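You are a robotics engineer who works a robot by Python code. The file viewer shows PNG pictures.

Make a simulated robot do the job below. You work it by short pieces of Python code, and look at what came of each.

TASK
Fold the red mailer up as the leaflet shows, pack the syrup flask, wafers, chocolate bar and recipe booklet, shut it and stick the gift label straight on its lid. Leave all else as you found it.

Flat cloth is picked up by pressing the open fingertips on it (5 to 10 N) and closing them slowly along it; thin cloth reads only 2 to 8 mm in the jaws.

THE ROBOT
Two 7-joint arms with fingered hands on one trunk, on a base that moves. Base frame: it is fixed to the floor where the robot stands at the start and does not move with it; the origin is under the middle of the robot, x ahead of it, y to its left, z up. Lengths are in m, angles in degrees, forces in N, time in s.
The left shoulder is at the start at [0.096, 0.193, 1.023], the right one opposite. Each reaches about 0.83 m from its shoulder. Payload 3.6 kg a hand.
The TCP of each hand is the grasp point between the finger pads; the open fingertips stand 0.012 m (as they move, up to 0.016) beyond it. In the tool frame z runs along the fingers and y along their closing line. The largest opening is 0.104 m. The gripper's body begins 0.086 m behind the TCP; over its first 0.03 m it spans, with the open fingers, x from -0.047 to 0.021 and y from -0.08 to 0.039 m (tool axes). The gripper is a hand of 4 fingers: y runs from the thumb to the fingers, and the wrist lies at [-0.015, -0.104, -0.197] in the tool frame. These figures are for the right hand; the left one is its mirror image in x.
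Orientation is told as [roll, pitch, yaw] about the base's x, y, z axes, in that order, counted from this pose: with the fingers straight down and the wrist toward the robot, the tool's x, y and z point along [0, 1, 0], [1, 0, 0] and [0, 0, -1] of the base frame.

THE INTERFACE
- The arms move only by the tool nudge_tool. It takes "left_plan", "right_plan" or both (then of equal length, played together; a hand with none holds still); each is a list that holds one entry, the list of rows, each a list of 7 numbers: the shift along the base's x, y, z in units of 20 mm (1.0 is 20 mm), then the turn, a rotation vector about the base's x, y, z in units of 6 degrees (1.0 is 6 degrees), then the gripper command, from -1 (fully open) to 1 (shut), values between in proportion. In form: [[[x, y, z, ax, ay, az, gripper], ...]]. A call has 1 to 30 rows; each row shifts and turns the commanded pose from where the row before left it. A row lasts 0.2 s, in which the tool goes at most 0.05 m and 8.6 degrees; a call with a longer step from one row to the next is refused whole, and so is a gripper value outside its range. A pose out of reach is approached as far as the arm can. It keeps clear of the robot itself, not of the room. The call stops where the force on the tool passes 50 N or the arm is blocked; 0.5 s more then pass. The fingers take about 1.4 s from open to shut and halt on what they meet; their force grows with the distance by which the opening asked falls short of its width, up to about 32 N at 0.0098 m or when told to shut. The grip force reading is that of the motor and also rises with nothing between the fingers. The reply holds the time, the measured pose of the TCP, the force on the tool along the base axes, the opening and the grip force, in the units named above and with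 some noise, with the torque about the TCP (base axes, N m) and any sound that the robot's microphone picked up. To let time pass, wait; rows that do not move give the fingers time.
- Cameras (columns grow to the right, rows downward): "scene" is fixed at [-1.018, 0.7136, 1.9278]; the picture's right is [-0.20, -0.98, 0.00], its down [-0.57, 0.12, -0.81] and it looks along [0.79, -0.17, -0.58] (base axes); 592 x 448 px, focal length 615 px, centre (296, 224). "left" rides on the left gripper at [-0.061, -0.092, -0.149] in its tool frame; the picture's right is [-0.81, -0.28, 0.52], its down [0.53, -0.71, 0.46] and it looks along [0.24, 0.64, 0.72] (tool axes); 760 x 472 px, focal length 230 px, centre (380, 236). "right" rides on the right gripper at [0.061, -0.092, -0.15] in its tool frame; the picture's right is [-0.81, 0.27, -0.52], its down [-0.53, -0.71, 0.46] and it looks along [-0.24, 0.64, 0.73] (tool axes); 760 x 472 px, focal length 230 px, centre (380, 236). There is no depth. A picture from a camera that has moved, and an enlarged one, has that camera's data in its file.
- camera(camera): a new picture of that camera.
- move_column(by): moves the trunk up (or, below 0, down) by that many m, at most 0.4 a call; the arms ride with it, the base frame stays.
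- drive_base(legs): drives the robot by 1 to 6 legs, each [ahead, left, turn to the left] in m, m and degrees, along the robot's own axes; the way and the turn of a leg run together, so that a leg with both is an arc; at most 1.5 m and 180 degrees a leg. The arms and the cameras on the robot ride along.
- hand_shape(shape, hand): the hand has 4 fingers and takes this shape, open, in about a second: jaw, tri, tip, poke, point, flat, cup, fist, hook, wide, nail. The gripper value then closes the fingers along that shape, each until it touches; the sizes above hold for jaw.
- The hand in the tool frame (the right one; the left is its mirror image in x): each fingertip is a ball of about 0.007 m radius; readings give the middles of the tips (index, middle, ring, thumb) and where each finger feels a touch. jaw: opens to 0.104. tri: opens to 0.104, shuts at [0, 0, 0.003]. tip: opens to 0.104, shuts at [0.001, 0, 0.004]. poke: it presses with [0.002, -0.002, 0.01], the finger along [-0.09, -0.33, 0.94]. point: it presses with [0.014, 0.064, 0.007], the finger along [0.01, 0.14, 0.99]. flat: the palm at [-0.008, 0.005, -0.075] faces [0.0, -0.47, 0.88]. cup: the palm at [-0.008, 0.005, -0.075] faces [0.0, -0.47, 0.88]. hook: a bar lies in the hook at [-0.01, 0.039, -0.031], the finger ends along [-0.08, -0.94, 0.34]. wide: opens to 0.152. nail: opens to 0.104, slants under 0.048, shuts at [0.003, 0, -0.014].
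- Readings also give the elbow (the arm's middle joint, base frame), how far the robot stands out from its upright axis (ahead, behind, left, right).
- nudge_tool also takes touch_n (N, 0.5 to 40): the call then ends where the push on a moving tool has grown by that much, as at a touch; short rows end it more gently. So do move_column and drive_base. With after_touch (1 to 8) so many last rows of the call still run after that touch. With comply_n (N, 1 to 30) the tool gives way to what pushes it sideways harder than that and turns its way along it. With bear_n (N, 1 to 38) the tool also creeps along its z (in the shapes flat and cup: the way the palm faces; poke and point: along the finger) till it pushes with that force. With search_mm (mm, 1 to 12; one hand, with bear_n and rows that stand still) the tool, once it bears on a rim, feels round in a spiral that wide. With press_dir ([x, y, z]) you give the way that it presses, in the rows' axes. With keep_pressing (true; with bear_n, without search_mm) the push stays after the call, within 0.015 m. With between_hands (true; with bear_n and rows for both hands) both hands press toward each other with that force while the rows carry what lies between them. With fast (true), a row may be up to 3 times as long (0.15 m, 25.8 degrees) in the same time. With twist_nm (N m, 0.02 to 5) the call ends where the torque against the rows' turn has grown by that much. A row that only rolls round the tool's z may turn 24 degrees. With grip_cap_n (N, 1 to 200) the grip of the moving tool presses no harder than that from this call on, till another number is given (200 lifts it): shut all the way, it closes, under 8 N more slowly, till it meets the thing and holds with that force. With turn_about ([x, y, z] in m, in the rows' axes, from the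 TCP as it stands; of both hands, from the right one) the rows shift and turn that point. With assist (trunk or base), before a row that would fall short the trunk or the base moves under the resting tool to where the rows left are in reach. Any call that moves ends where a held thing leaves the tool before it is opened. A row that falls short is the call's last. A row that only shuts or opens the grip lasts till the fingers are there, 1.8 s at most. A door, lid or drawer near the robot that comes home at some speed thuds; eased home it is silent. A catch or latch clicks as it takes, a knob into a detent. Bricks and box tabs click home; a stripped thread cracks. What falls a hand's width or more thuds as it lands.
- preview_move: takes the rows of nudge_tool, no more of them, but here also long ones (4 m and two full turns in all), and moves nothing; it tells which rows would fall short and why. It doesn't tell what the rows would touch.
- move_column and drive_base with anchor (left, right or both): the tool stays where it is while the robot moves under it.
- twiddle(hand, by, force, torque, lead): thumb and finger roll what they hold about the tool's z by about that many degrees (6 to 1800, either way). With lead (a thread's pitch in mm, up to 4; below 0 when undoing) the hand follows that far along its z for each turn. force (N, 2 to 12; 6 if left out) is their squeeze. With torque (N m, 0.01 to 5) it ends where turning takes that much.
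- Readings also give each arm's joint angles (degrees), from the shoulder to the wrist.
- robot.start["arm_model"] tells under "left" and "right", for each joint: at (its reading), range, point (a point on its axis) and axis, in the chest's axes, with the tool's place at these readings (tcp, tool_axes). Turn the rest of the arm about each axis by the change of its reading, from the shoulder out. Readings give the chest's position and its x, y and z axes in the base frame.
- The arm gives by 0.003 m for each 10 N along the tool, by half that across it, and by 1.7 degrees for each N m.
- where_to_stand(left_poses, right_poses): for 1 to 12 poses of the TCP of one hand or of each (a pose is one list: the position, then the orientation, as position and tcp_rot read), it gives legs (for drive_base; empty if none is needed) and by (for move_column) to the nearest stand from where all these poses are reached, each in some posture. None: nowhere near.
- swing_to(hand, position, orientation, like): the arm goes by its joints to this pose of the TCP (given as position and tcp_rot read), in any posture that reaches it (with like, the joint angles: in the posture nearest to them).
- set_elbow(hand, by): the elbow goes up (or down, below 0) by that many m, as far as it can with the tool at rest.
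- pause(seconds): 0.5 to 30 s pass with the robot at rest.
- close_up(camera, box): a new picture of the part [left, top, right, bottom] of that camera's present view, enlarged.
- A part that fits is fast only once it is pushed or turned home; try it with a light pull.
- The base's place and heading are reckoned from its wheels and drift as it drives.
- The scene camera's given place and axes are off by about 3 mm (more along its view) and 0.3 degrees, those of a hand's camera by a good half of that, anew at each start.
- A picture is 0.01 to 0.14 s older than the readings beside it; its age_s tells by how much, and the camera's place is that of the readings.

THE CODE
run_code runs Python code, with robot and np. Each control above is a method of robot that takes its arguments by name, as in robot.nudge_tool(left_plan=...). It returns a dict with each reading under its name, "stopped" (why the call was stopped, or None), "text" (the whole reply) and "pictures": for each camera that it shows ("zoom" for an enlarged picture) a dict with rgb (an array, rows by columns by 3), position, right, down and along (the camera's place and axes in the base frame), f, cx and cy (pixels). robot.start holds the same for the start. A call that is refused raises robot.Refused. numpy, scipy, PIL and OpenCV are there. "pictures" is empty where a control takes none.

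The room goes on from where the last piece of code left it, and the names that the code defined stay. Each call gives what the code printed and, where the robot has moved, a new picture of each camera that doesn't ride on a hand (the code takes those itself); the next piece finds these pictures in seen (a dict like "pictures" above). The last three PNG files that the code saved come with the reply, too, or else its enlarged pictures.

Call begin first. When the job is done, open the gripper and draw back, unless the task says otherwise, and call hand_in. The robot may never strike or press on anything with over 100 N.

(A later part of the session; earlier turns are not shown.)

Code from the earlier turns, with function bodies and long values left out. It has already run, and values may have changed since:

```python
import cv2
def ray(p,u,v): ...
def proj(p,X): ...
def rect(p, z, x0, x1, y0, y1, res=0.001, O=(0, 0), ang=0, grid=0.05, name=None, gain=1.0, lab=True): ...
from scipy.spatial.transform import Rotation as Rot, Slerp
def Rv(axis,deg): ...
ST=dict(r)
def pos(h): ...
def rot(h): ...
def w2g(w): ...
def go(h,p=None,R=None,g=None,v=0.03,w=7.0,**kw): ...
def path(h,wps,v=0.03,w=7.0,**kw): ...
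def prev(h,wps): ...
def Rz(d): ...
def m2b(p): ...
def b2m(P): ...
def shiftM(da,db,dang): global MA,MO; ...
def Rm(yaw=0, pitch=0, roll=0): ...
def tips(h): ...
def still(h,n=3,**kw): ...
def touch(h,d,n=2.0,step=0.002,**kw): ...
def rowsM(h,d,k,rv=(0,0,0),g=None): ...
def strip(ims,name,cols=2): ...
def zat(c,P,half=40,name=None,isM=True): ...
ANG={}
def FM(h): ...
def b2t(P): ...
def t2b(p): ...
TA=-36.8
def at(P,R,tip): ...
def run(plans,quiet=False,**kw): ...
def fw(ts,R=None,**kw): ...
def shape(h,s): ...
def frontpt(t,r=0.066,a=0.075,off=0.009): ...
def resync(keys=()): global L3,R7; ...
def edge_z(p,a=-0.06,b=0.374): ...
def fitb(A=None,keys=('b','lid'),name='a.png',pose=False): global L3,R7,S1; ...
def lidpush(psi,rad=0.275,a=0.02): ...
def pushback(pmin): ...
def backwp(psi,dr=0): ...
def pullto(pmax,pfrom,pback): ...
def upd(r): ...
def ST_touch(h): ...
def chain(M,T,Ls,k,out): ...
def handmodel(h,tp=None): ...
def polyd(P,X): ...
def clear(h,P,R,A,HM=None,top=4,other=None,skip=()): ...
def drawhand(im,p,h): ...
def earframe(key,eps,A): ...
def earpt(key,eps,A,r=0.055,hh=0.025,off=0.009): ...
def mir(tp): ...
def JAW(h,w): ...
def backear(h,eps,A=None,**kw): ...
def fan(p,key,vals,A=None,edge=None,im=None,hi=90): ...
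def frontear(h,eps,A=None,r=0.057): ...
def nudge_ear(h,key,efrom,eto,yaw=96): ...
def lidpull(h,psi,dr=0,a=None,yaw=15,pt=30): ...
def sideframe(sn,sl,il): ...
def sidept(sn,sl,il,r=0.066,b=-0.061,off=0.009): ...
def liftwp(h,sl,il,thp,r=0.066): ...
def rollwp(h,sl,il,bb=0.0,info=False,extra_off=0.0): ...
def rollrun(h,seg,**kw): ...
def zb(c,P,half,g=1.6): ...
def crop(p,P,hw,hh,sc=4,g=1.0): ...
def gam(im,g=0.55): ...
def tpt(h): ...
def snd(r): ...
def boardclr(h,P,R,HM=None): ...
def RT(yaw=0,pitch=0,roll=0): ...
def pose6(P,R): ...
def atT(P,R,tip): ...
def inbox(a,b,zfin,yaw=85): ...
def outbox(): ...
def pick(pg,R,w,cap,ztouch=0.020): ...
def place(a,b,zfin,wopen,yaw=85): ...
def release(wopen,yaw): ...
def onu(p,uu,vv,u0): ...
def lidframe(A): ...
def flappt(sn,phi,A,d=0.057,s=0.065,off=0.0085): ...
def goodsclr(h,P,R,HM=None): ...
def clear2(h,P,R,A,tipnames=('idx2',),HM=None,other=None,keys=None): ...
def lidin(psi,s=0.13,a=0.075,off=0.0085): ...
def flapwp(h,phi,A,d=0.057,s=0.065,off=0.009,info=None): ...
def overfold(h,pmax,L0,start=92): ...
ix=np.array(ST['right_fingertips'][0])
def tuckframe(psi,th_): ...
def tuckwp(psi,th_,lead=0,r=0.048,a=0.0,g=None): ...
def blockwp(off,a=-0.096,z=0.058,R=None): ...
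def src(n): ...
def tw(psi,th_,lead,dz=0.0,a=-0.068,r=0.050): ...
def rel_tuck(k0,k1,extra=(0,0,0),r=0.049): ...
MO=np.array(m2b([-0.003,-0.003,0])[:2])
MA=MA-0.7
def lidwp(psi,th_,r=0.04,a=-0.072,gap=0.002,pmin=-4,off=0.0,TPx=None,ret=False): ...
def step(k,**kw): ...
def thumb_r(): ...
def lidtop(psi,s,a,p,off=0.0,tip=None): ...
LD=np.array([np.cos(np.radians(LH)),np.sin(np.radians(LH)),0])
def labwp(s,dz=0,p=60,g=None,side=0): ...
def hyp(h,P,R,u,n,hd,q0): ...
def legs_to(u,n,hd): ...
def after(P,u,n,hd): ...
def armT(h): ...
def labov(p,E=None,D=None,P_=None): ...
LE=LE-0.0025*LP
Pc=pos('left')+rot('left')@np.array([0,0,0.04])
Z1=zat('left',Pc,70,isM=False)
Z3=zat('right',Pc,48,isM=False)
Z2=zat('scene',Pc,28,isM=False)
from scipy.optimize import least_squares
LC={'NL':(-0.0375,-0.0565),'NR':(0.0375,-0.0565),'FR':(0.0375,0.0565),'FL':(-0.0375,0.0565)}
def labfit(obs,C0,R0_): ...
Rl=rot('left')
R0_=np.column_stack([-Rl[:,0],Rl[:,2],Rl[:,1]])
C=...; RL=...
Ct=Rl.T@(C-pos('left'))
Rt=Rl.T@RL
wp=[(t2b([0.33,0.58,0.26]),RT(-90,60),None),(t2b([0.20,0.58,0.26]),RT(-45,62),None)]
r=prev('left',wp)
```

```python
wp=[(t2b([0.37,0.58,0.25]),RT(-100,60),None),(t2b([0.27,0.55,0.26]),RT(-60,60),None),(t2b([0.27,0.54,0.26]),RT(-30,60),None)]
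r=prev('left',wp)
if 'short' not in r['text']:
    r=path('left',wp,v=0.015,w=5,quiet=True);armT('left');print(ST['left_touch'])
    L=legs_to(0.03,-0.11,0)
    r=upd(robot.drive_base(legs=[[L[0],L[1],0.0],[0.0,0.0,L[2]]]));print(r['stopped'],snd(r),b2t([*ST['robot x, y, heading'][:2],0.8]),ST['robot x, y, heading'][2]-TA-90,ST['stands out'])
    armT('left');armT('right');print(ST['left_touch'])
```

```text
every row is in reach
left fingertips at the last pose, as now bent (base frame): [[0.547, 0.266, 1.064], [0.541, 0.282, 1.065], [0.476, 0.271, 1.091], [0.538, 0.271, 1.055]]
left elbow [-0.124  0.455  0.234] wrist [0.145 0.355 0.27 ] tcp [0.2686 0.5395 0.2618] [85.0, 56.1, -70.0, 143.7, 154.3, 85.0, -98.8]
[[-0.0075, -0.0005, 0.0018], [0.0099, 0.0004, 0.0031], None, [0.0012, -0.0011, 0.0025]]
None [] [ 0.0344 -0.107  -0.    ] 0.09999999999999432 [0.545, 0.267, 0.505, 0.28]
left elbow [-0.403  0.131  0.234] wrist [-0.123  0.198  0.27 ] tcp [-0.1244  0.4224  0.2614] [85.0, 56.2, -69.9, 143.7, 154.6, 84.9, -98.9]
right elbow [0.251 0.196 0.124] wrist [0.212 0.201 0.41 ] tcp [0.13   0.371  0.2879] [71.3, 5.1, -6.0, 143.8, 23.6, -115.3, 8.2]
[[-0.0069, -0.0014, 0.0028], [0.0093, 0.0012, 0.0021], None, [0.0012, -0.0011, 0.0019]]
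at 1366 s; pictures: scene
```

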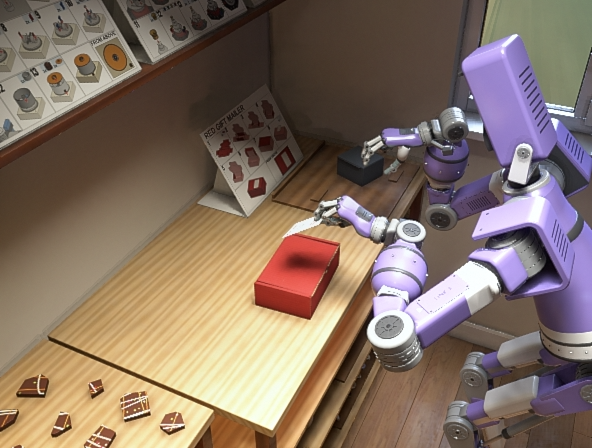

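```python
shape('right','poke');print(ix,ST['right_fingertips'])
ANG.update(f=88,b=90,lid=91.5,tuck=88)
def labpose(far,t,yaw=0):
    RLb=Rz(MA+yaw)@Rv([1,0,0],-t);Cb=m2b(far)-RLb@np.array([0,0.0565,0]);R=RLb@Rt.T
    return (Cb-R@Ct,R,None)
FAR=np.array([0.020,0.0572,0.0803])
wl=[labpose(FAR+[0,0,0.07],27),labpose(FAR+[0,0,0.025],27),labpose(FAR,27)]
prev('left',wl)
RP=Rm(65,15,0)
wr=[(at([0.12,0.03,0.22],Rm(45,20),ix),Rm(45,20),None),(at([0.075,0.075,0.15],RP,ix),RP,None),(at([0.02,0.047,0.087],RP,ix),RP,None)]
prev('right',wr)
for a,b in zip(wl,wr): print(clear('left',a[0],a[1],ANG,other=('right',b[0],b[1],None)),clear('right',b[0],b[1],ANG,top=2))
for t in(22,18,15):
    w=labpose(FAR,t);Pp=w[0]+w[1]@np.array([0,0,0.003]);R=wl[-1][1];print(t,clear('left',Pp-R@np.array([0,0,0.003]),R,ANG,top=2))
```

```text
[0.0019 0.0002 0.0033] [[0.002, 0.0003, 0.0027], [-0.0097, -0.0041, -0.0473], [-0.0243, -0.0072, -0.0559], [0.0066, -0.0024, -0.0404]]
every row is in reach
left fingertips at the last pose, as now bent (base frame): [[0.236, 0.406, 0.923], [0.221, 0.416, 0.924], [0.171, 0.368, 0.941], [0.226, 0.407, 0.915]]
every row is in reach
right fingertips at the last pose, as now bent (base frame): [[0.265, 0.478, 0.887], [0.283, 0.469, 0.934], [0.299, 0.474, 0.941], [0.269, 0.464, 0.929]]
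[(92, 'f', 'thenar'), (93, 'OTHER idx2', 'idx2'), (95, 'lid', 'th1'), (97, 'tuck', 'th1')] [(132, 'sr', 'idx2'), (133, 'ir', 'idx2')]
[(47, 'f', 'thenar'), (50, 'lid', 'th1'), (52, 'tuck', 'th1'), (89, 'ir', 'thenar')] [(62, 'b', 'idx2'), (62, 'lid', 'idx2')]
[(23, 'f', 'thenar'), (25, 'lid', 'th1'), (27, 'tuck', 'th1'), (41, 'OTHER thenar', 'idx2')] [(0, 'lid', 'idx2'), (22, 'b', 'idx2')]
22 [(16, 'f', 'th1'), (17, 'lid', 'th1')]
18 [(9, 'f', 'th1'), (11, 'lid', 'th1')]
15 [(4, 'f', 'th1'), (6, 'lid', 'th1')]
at 1369 s; pictures: scene
```

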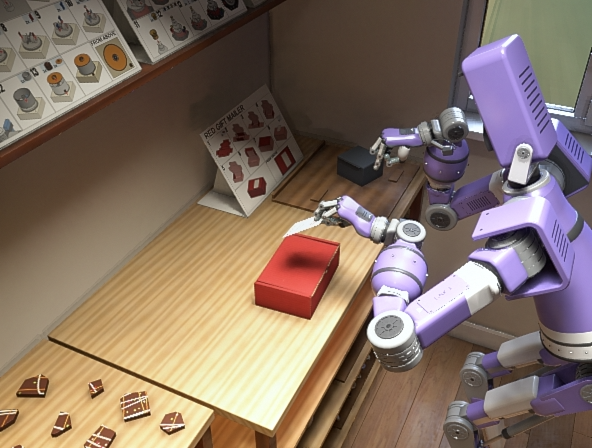

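```python
path('right',wr[:1],v=0.02,w=6,quiet=True);armT('right')
path('left',wl[:2],v=0.015,w=4,quiet=True);armT('left')
path('right',wr[1:2],v=0.02,w=6,quiet=True);armT('right');still('right',2,quiet=True)
print(ST['left_touch'])
def labM():
    R=rot('left')@Rt;C=pos('left')+rot('left')@Ct
    return {k:C+R@np.array([*v,0]) for k,v in LC.items()}
def ov2(p):
    im=gam(p['rgb']).copy();q=labM();pts=np.array([proj(p,x) for x in q.values()]);cv2.polylines(im,[pts.astype(np.int32)],True,(0,255,0),1)
    pts=np.array([proj(p,m2b([a,b,0.081])) for a,b in[(-.1187,-.0777),(.1187,-.0777),(.1187,.0777),(-.1187,.0777)]]);cv2.polylines(im,[pts.astype(np.int32)],True,(0,255,255),1);return im
Z3=zat('right',[0,0,0.09],130);Z2=zat('scene',[0,0,0.09],45);Z1=zat('left',[0.02,0,0.1],120)
strip([gam(Z3['rgb']),ov2(Z3),ov2(Z2),ov2(Z1)],'a.png')
```

```text
right elbow [0.28  0.241 0.192] wrist [0.164 0.435 0.373] tcp [0.0274 0.5321 0.2241] [86.9, 12.3, -25.8, 88.4, 51.8, -77.3, -10.4]
left elbow [-0.328  0.15   0.151] wrist [-0.055  0.24   0.124] tcp [-0.0619  0.4631  0.1459] [73.4, 38.0, -80.1, 117.3, 124.2, 83.3, -82.3]
right elbow [0.219 0.27  0.253] wrist [0.127 0.537 0.319] tcp [-0.0198  0.5742  0.1544] [99.7, 1.5, -31.5, 44.9, 69.3, -72.1, -47.4]
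[[-0.0093, -0.0021, 0.0019], [0.0099, 0.001, 0.0026], None, [-0.0004, -0.0008, 0.0024]]
at 1376 s; pictures: scene, a.png
```

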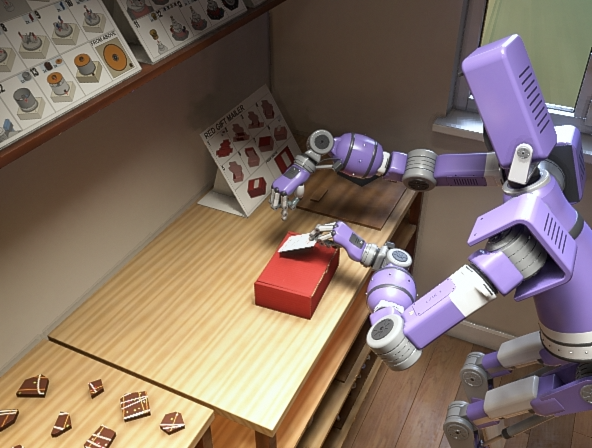

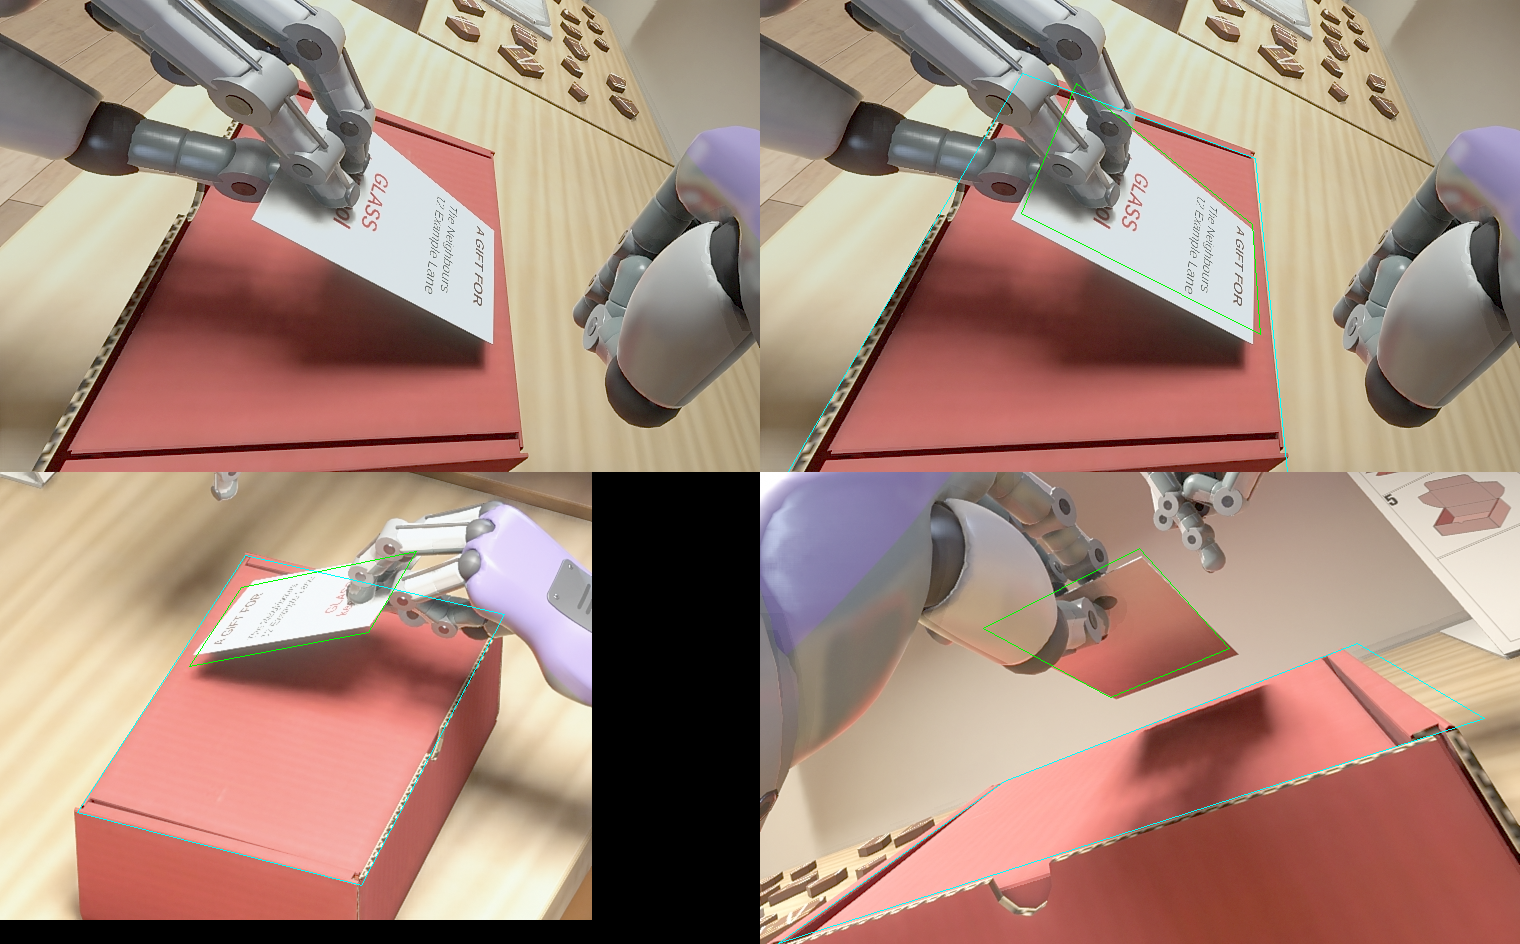

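```python
Za=zat('right',[0.0,0.0,0.08],160);Zb=zat('right',[0.03,0.0,0.12],80);Zc=zat('left',[0.035,0.01,0.125],55);Zd=zat('left',[0.03,-0.05,0.08],150)
strip([gam(z['rgb']) for z in(Za,Zb,Zc,Zd)],'a.png')
for nm,z in(('Za',Za),('Zd',Zd),('Z2',Z2)):
    print(nm,[(a,b,proj(z,m2b([a,b,0.081])).round(0).tolist()) for a,b in[(-.1187,-.0775),(.1187,-.0775),(.1187,.0775),(-.1187,.0775)]])
```

```text
Za [(-0.1187, -0.0775, [286.0, 95.0]), (0.1187, -0.0775, [70.0, 464.0]), (0.1187, 0.0775, [501.0, 423.0]), (-0.1187, 0.0775, [476.0, 164.0])]
Zd [(-0.1187, -0.0775, [79.0, 435.0]), (0.1187, -0.0775, [644.0, 255.0]), (0.1187, 0.0775, [542.0, 196.0]), (-0.1187, 0.0775, [260.0, 306.0])]
Z2 [(-0.1187, -0.0775, [361.0, 413.0]), (0.1187, -0.0775, [504.0, 143.0]), (0.1187, 0.0775, [246.0, 84.0]), (-0.1187, 0.0775, [78.0, 340.0])]
at 1376 s; pictures: a.png
```

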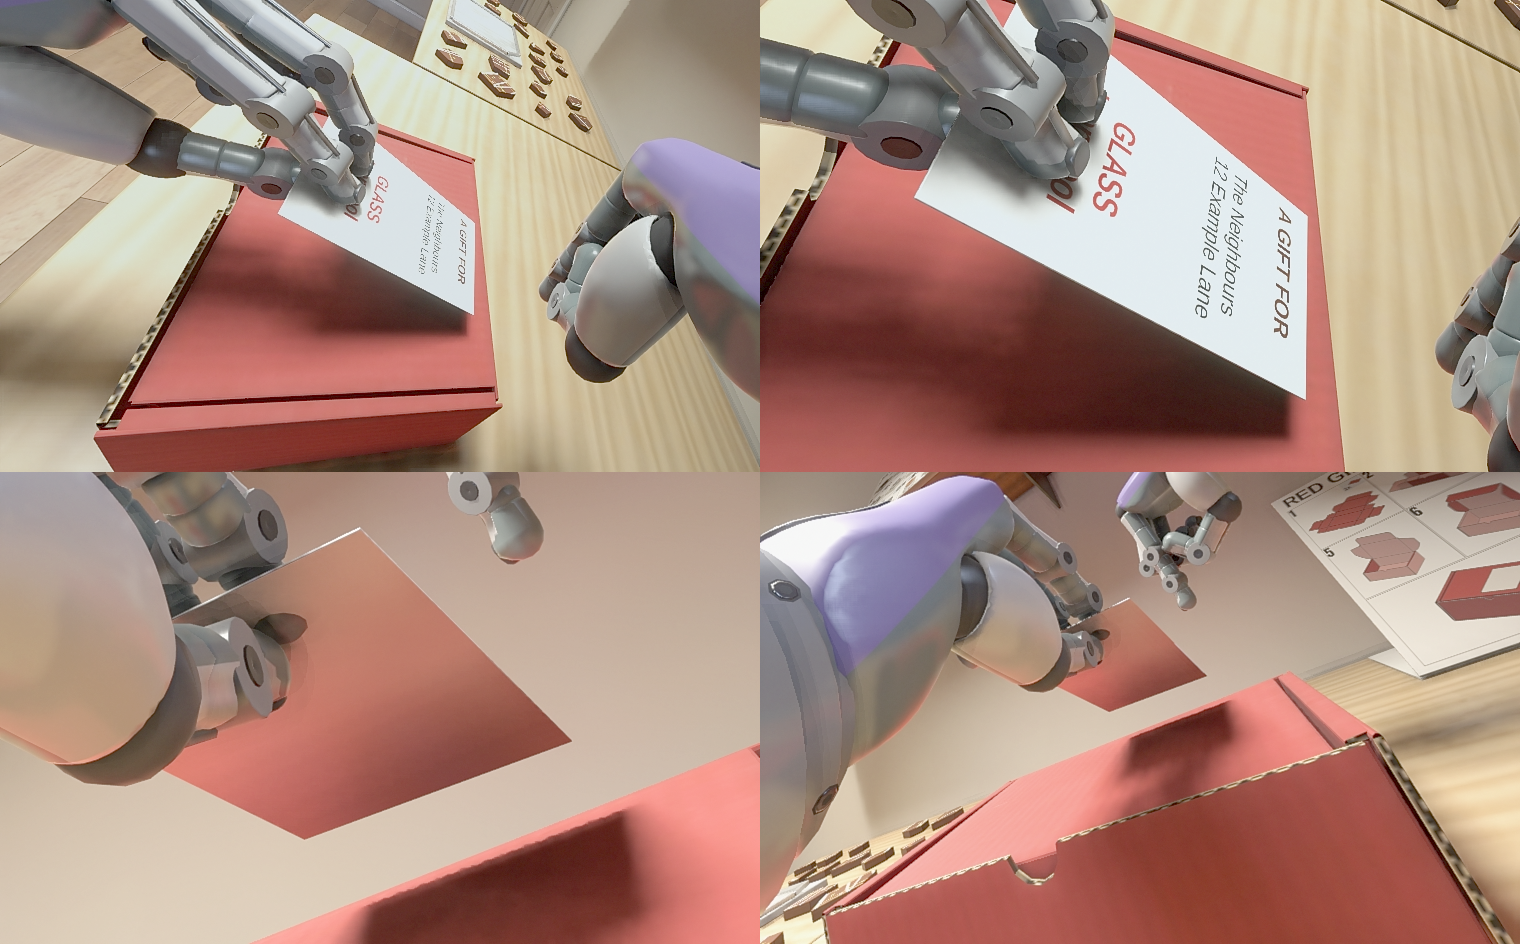

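```python
def boxfit(obs):
    def f(x):
        out=[]
        for p,(sa,sb),uv in obs:
            P=m2b(Rz(x[2])@np.array([sa*x[4],sb*0.0775,x[3]])+[x[0],x[1],0])
            out.append((proj(p,P)-np.array(uv))*1000/p['f']*np.linalg.norm(P-np.array(p['position'])))
        return np.concatenate(out)
    s=least_squares(f,[0,0,0,0.081,0.1187],x_scale=[.001,.001,.5,.001,.001]);print('box',s.x.round(4),'res',s.fun.round(1));return s.x
oa=[(Za,(1,-1),(94,437)),(Za,(1,1),(502,405)),(Za,(-1,1),(474,158))]
od=[(Zd,(1,-1),(620,265)),(Zd,(1,1),(530,200)),(Zd,(-1,1),(251,307)),(Zd,(-1,-1),(64,441))]
boxfit(oa);boxfit(od);x=boxfit(oa+od)
shiftM(x[0],x[1],x[2])
Rl=rot('left')
C,RL=labfit([(Zb,'NR',(155,198)),(Zb,'FR',(545,400)),(Zb,'FL',(547,215)),(Zc,'NR',(359,56)),(Zc,'FR',(571,269)),(Zc,'FL',(305,367))],pos('left')+Rl@Ct,Rl@Rt)
Ct=Rl.T@(C-pos('left'));Rt=Rl.T@RL;print(Ct,Rot.from_matrix(np.array([[-1,0,0],[0,0,1],[0,1,0.]]).T@Rt).as_euler('xyz',degrees=True))
print({k:b2m(v).round(4) for k,v in labM().items()})
```

```text
box [-0.0086  0.0002  0.7466  0.0808  0.1188] res [-0.  -0.   0.1  0.1 -0.1  0. ]
box [-0.0058 -0.0038  0.2525  0.0821  0.1172] res [-0.6 -0.7  0.2 -0.6  0.9  1.3 -0.3  0. ]
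box [-0.0081  0.0002  0.6611  0.081   0.119 ] res [-1.   0.9  0.1  0.9  0.3  0.2 -2.1 -1.  -1.2  0.5 -0.8  2.9  1.6 -0.4]
res mm [ 0.  -0.4 -0.1 -0.3 -0.2  0.3  0.6  0.2 -0.2  0.1  0.3 -0.4]
[ 0.0031 -0.0018  0.0428] [-4.8911  7.5424 -1.338 ]
{'NL': array([-0.0075, -0.0419,  0.1553]), 'NR': array([ 0.0673, -0.0467,  0.1525]), 'FR': array([0.0718, 0.0536, 0.1007]), 'FL': array([-0.003 ,  0.0584,  0.1035])}
at 1376 s; pictures: none, as the robot has not moved
```

```python
path('left',[labpose(FAR+[0,0,0.02],26),labpose(FAR+[0,0,0.008],26)],v=0.005,w=2,quiet=True);still('left',2,quiet=True)
print({k:b2m(v).round(4) for k,v in labM().items()})
Zb=zat('right',[0.02,0.0,0.105],80);Zc=zat('left',[0.025,0.01,0.108],55);Za=zat('right',[0.0,0.0,0.08],160);Z2=zat('scene',[0,0,0.09],45)
strip([ov2(z) for z in(Za,Zb,Zc,Z2)],'a.png')
for z in(Zb,Zc): print({k:proj(z,v).round(0).tolist() for k,v in labM().items()})
```

```text
{'NL': array([-0.0198, -0.0446,  0.1374]), 'NR': array([ 0.0552, -0.0444,  0.1377]), 'FR': array([0.055 , 0.057 , 0.0878]), 'FL': array([-0.02  ,  0.0568,  0.0876])}
{'NL': [255.0, 23.0], 'NR': [184.0, 218.0], 'FR': [541.0, 388.0], 'FL': [529.0, 224.0]}
{'NL': [31.0, 205.0], 'NR': [374.0, 42.0], 'FR': [583.0, 254.0], 'FL': [317.0, 350.0]}
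at 1378 s; pictures: scene, a.png
```

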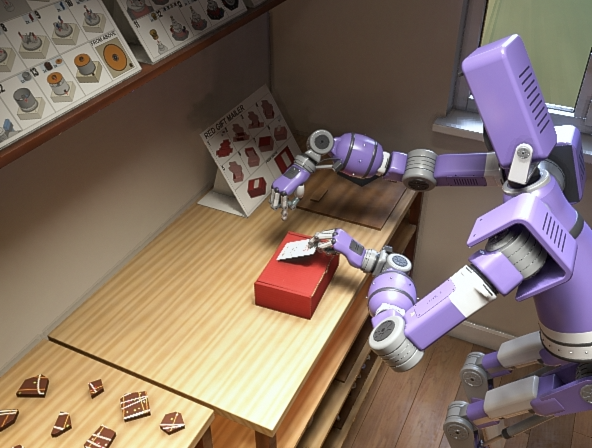

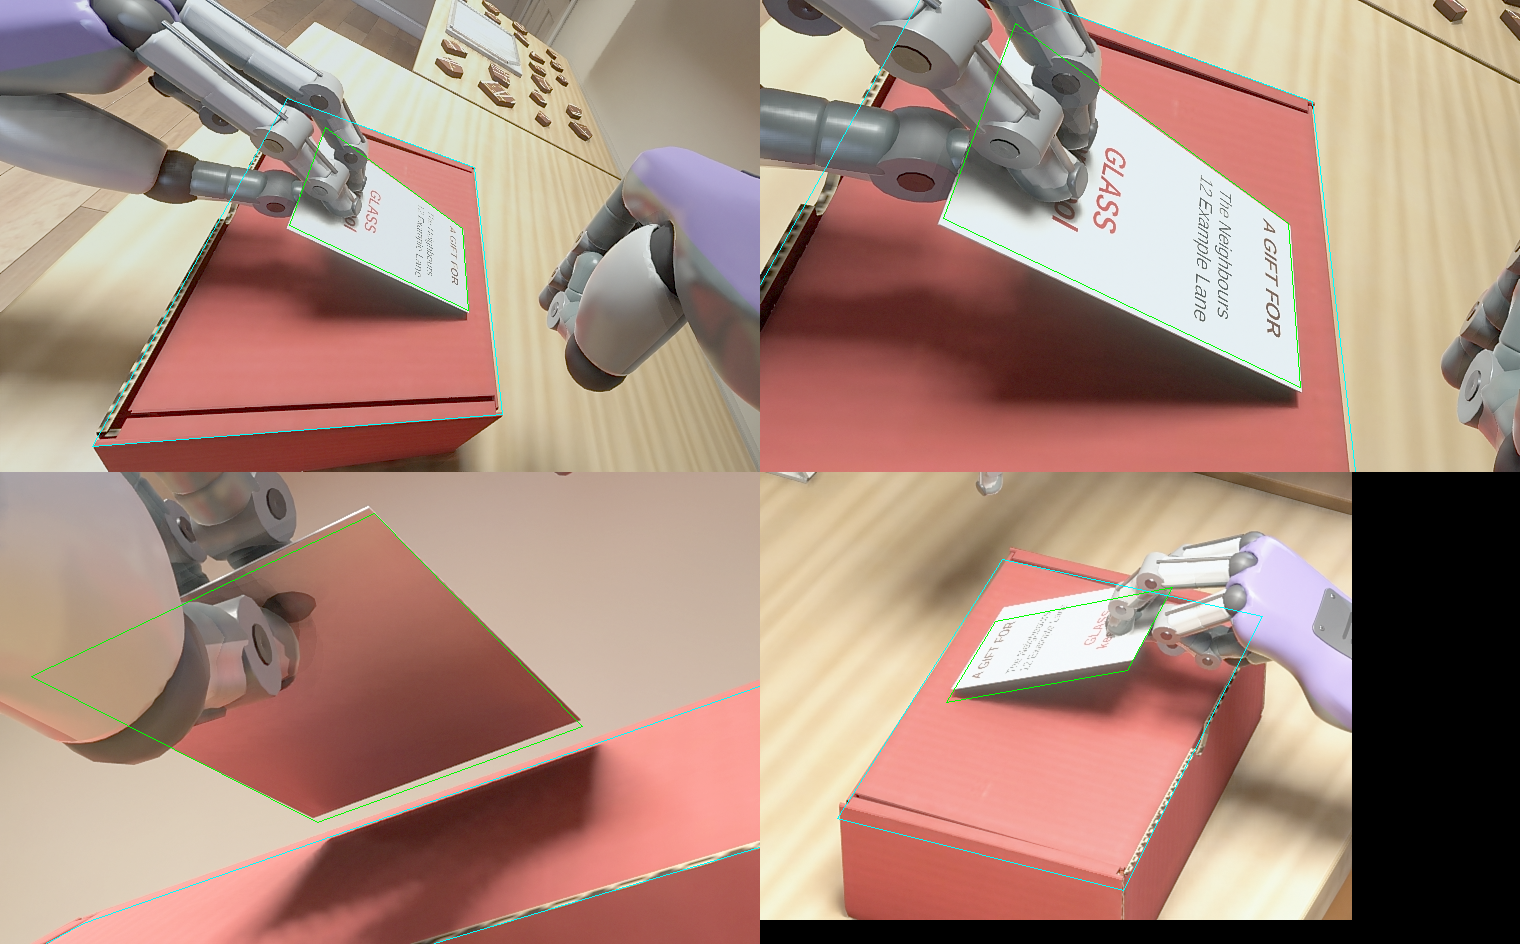

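```python
F2=FAR+[0.001,0,0]
r=path('left',[labpose(F2+[0,0,0.002],26)],v=0.002,w=2,quiet=True);still('left',2,quiet=True);print(FM('left'),snd(r),{k:b2m(v).round(4) for k,v in labM().items()})
Rk=labpose(F2,26)[1];pin=np.array([0,0,0.002])
def arcwp(t,R=None):
    w=labpose(F2,t);R=Rk if R is None else R
    return (w[0]+w[1]@pin-R@pin,R,None)
for t in(24.5,22,20):
    r=path('left',[arcwp(t)],v=0.002,w=2,quiet=True);still('left',2,quiet=True);print(t,FM('left'),snd(r),ST['left_touch'],r['stopped'])
Zb=zat('right',[0.02,0.0,0.095],80);Zc=zat('left',[0.025,0.01,0.095],70);Za=zat('right',[0.0,0.0,0.08],160);Z2=zat('scene',[0,0,0.09],45)
def ov3(p):
    im=gam(p['rgb']).copy()
    for q,c in(([(-.1187,-.0777,.081),(.1187,-.0777,.081),(.1187,.0777,.081),(-.1187,.0777,.081)],(0,255,255)),([(-.0175,-.0558,.0773),(.0575,-.0558,.0773),(.0575,.0572,.0803),(-.0175,.0572,.0803)],(0,255,0))):
        cv2.polylines(im,[np.array([proj(p,m2b(x)) for x in q]).astype(np.int32)],True,c,1)
    return im
strip([ov3(z) for z in(Za,Zb,Zc,Z2)],'a.png')
```

```text
[ 0.2519 -0.7852 -0.2   ] [] {'NL': array([-0.0163, -0.0446,  0.1316]), 'NR': array([ 0.0587, -0.0445,  0.1317]), 'FR': array([0.0586, 0.0573, 0.0827]), 'FL': array([-0.0164,  0.0572,  0.0826])}
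24.5 [-0.1377  0.0322 -0.5   ] [] [[-0.005, -0.0011, 0.0025], [0.0103, -0.0001, 0.0028], None, [-0.0004, -0.0011, 0.0022]] None
22 [0.8057 0.0293 1.4   ] [] [[-0.0044, -0.0006, 0.0028], [0.0085, 0.0002, 0.0029], None, [0.0002, -0.0012, 0.0022]] None
20 [-0.2344 -0.3809  0.6   ] [] [[-0.0049, -0.0013, 0.0026], [0.0091, 0.0005, 0.0024], None, [0.0012, -0.0012, 0.0021]] None
at 1384 s; pictures: scene, a.png
```

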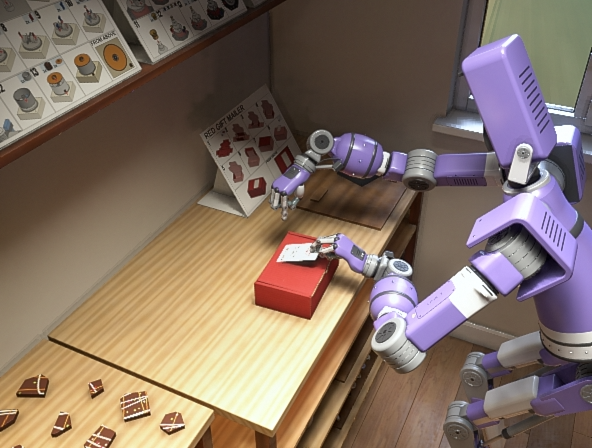

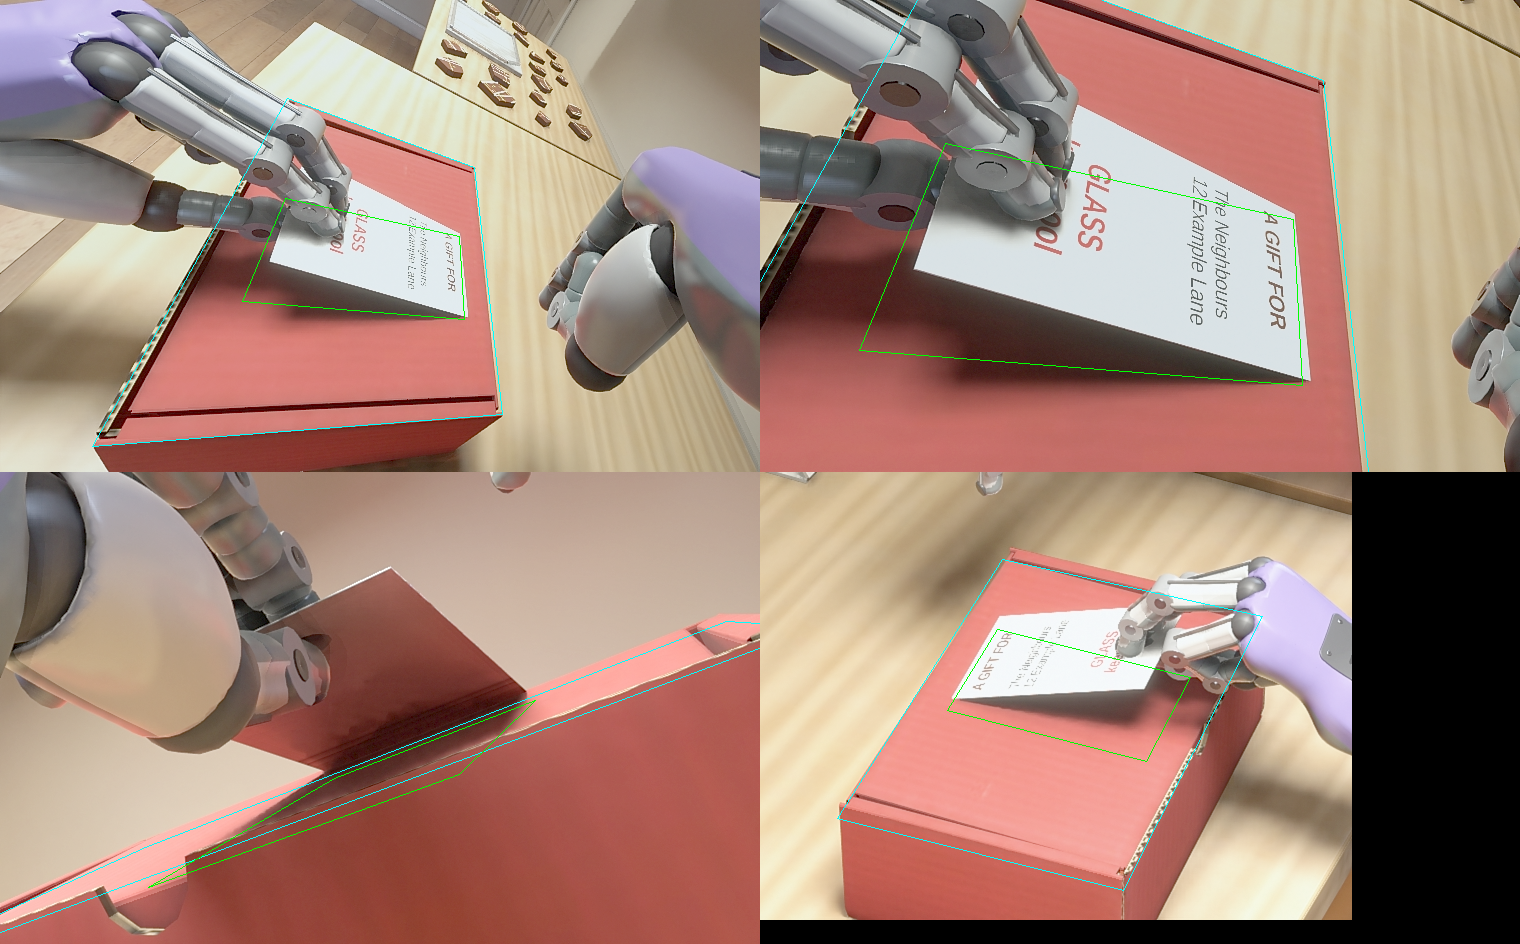

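```python
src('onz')
def onM(p,u,v,z):
    o,d=ray(p,u,v);t=(0.8+z-o[2])/d[2];return b2m(o+t*d)
FLm=onM(Zb,535,213,0.0806);FRm=onM(Zb,550,381,0.0806);print(FLm,FRm,np.degrees(np.arctan2(FRm[1]-FLm[1],FRm[0]-FLm[0])))
e1=onM(Zb,565,100,0.0808);e2=onM(Zb,602,471,0.0808);print(e1,e2,np.degrees(np.arctan2(e2[1]-e1[1],e2[0]-e1[0])))
Rl=rot('left')
C,RL=labfit([(Zb,'NR',(154,269)),(Zb,'FR',(550,381)),(Zb,'FL',(535,213)),(Zc,'NR',(390,95)),(Zc,'FR',(526,219)),(Zc,'FL',(325,299))],pos('left')+Rl@Ct,Rl@Rt)
print(b2m(C),Rot.from_matrix(Rz(-MA)@RL).as_euler('ZXY',degrees=True),{k:b2m(C+RL@np.array([*v,0])).round(4) for k,v in LC.items()})
Zx=zat('right',[0.02,0.065,0.081],45)
strip([gam(Zx['rgb']),rect(Zx,0.8806,-0.06,0.10,0.0,0.09,0.00025,O=MO,ang=MA,grid=0.01,lab=False)],'a.png')
```

```text
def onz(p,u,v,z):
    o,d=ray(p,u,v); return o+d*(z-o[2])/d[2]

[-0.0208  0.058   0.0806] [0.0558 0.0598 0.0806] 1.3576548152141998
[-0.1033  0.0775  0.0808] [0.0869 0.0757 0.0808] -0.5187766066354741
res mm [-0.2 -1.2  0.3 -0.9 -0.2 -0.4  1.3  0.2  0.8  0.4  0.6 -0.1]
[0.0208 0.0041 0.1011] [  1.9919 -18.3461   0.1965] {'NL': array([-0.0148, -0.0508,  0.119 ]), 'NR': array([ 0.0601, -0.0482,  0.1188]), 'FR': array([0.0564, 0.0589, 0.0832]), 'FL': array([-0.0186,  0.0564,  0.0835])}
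at 1384 s; pictures: a.png
```

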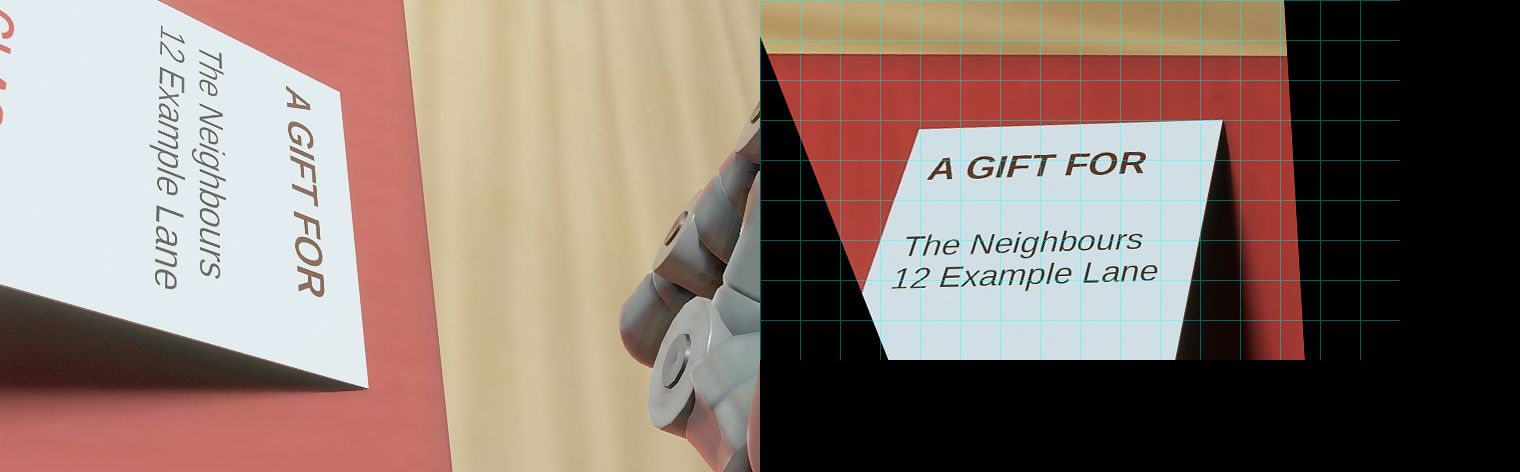

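```python
run({'left':rowsM('left',[0,0.002,0.013],4)+rowsM('left',[-0.0005,-0.0015,0],3,rv=(0,0,-2.0))+rowsM('left',[0,0,0],2)+rowsM('left',[0,-0.002,-0.013],7)+rowsM('left',[0,0,0],2)},quiet=True)
print(FM('left'),ST['left_touch'])
Zx=zat('right',[0.02,0.065,0.081],45);Zb=zat('right',[0.02,0.0,0.095],80)
strip([ov3(Zb),rect(Zx,0.8806,-0.06,0.10,0.0,0.09,0.00025,O=MO,ang=MA,grid=0.01,lab=False)],'a.png')
```

```text
[-0.2227 -0.0205  0.5   ] [[-0.007, -0.0007, 0.0028], [0.0087, 0.0009, 0.003], None, [0.0004, -0.0015, 0.002]]
at 1387 s; pictures: scene, a.png
```

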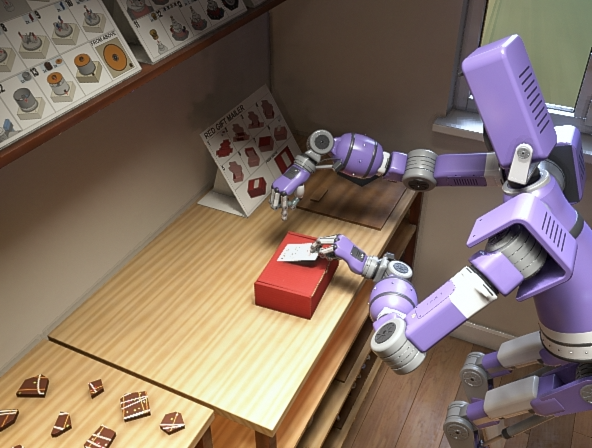

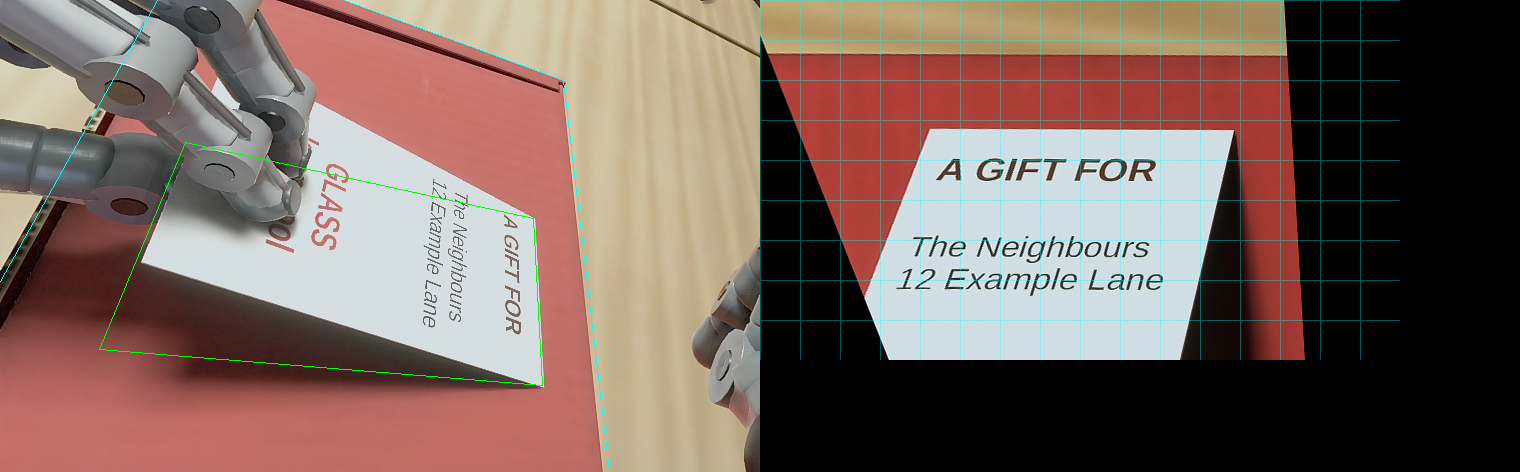

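```python
run({'left':rowsM('left',[0,-0.0014,-0.004],3)+rowsM('left',[0,0,0],2)},quiet=True);print(FM('left'),ST['left_touch'])
print(clear('left',pos('left'),rot('left'),ANG,top=2))
tgt=np.array([0.0205,0.0505,0.0806+0.003+0.0075])
w=[(at(tgt+[0.01,0.01,0.035],RP,ix),RP,None),(at(tgt+[0,0,0.006],RP,ix),RP,None)]
print(clear('right',w[1][0],RP,ANG,top=3,other=('left',pos('left'),rot('left'),None)))
path('right',w,v=0.01,quiet=True);still('right',2,quiet=True);print(tips('right')[0],tpt('right'))
r=touch('right',[0,0,-0.010],n=1.5,step=0.001,quiet=True);print(r['stopped'],tips('right')[0],tpt('right'),FM('right'))
r=still('right',5,bear_n=3,keep_pressing=True,press_dir=[0,0,-1],quiet=True);print(r['stopped'],tips('right')[0],tpt('right'),FM('right'),FM('left'),snd(r))
Zb=zat('right',[0.02,0.0,0.095],110);Zc=zat('left',[0.025,0.01,0.095],70);Z2=zat('scene',[0.02,0,0.09],30)
strip([ov3(Zb),gam(Zc['rgb']),gam(Z2['rgb'])],'a.png')
```

```text
[ 0.1465 -0.6153  0.4   ] [[-0.0069, -0.0013, 0.0027], [0.0098, 0.0012, 0.0033], None, [0.0004, -0.0004, 0.0021]]
[(11, 'f', 'th1'), (14, 'lid', 'th1')]
[(10, 'lid', 'idx2'), (23, 'b', 'idx2'), (53, 'OTHER idx2', 'th1')]
[0.0205 0.0517 0.0971] []
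t=1394.2 stopped=stopped in row 10 (right hand): the force on the tool changed by as much as was asked; the commanded pose now lies on the row's line, as far along as the tool got
 right M=[0.0232 0.0517 0.0919] rpy=[0.0, -15.1, 122.2] FM=[-0.3 -0.5  1.3] w=0.0 gf=0.1
 left_touch: [[-0.0082, -0.002, 0.0021], [0.011, 0.0008, 0.0043], -, [0.0, -0.0012, -0.0001]] | right_touch: [[0.0035, 0.0008, 0.01], -, -, -] | stopped in row 10 (right hand): the force on the tool changed by as much as was asked; the commanded pose now lies on the row's line, as far along as the tool got
stopped in row 10 (right hand): the force on the tool changed by as much as was asked; the commanded pose now lies on the row's line, as far along as the tool got [0.0211 0.0503 0.0897] [array([0.0186, 0.0501, 0.0825]), None, None, None] [-0.2666 -0.5186  1.3   ]
None [0.0211 0.0502 0.0892] [array([0.0159, 0.0494, 0.0819]), None, None, None] [0.3516 0.5713 2.6   ] [-0.8497 -0.5273 -0.1   ] []
at 1395 s; pictures: scene, a.png
```

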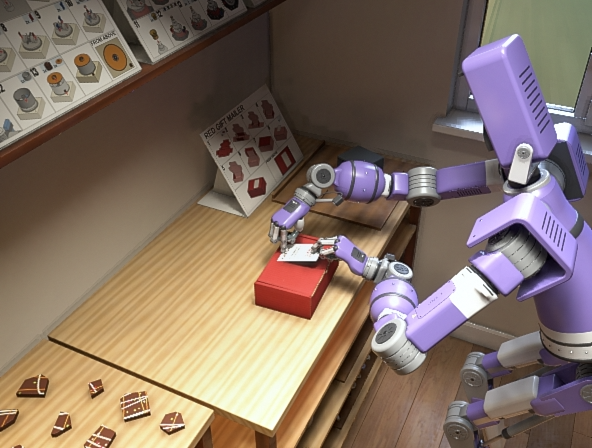

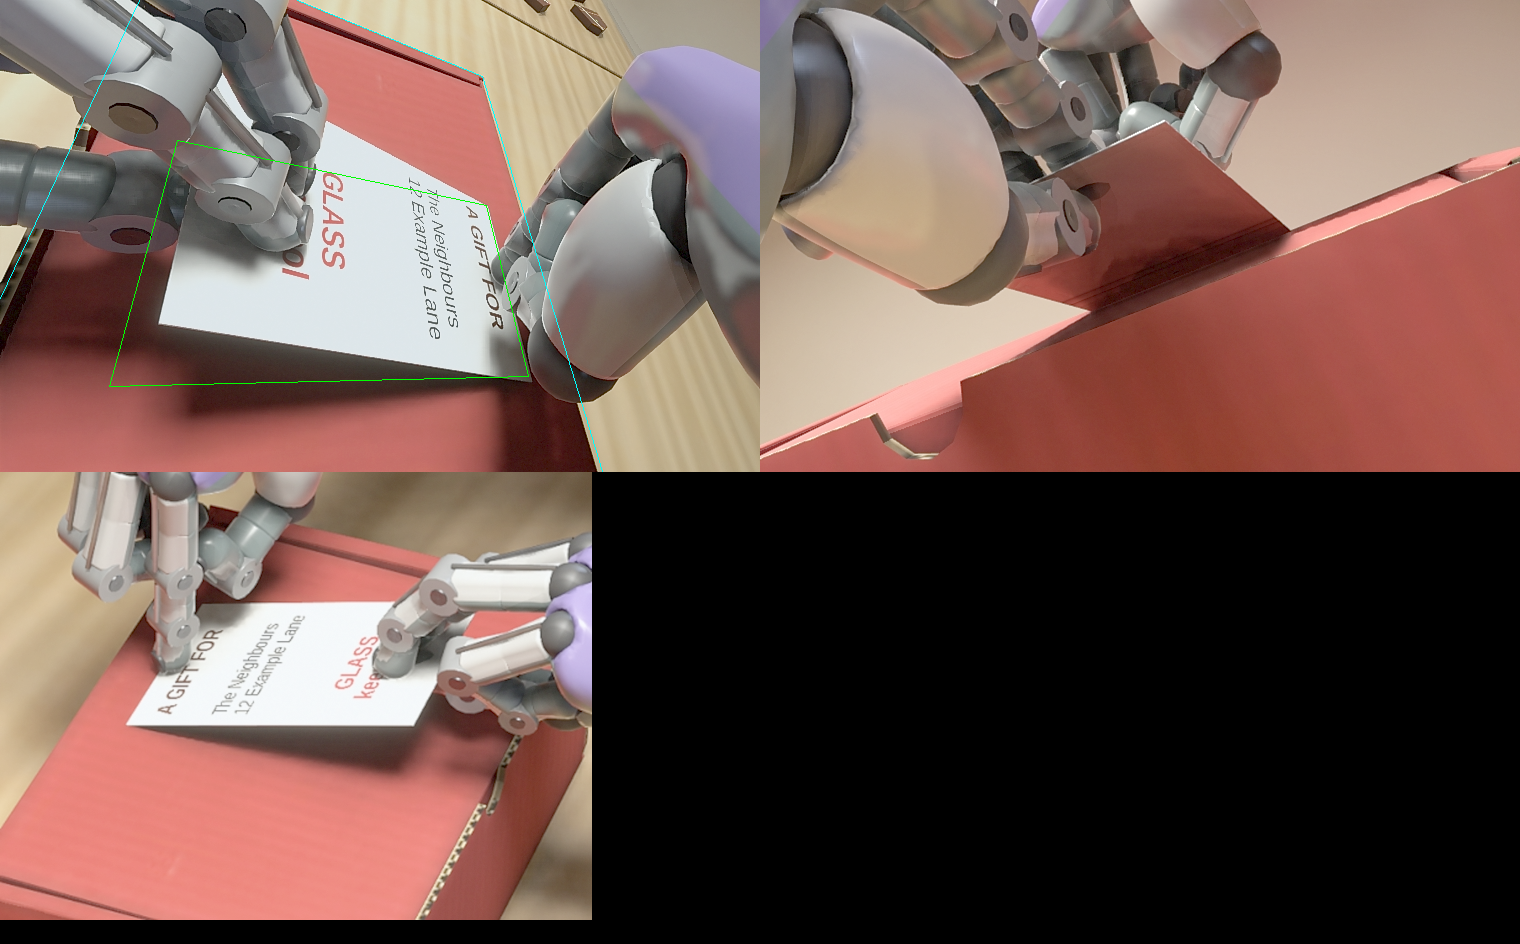

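```python
r=go('left',g=w2g(0.010),quiet=True);still('left',2,quiet=True);print(ST['left_grip_width'],ST['left_touch'],FM('left'),FM('right'),tips('left')[3],r['stopped'])
Zb0=zat('right',[0.02,0.0,0.095],110)
r=run({'left':rowsM('left',[0,-0.030,0.001],15)},quiet=True);still('left',2,quiet=True);print(ST['left_touch'],FM('left'),FM('right'),tips('right')[0],snd(r),r['stopped'])
Zb=zat('right',[0.02,0.0,0.095],110);Z2=zat('scene',[0.02,0,0.09],30);Zc=zat('left',[0.025,0.01,0.095],70)
strip([ov3(Zb0),ov3(Zb),gam(Z2['rgb']),gam(Zc['rgb'])],'a.png')
```

```text
0.0083 None [-0.3164  0.5098 -0.4   ] [-0.2227 -0.0205  2.7   ] [ 0.0257 -0.0408  0.0969] None
None [-0.3721 -0.3486 -0.3   ] [ 0.4131 -0.0967  2.5   ] [0.0202 0.0521 0.0895] [] None
at 1401 s; pictures: scene, a.png
```

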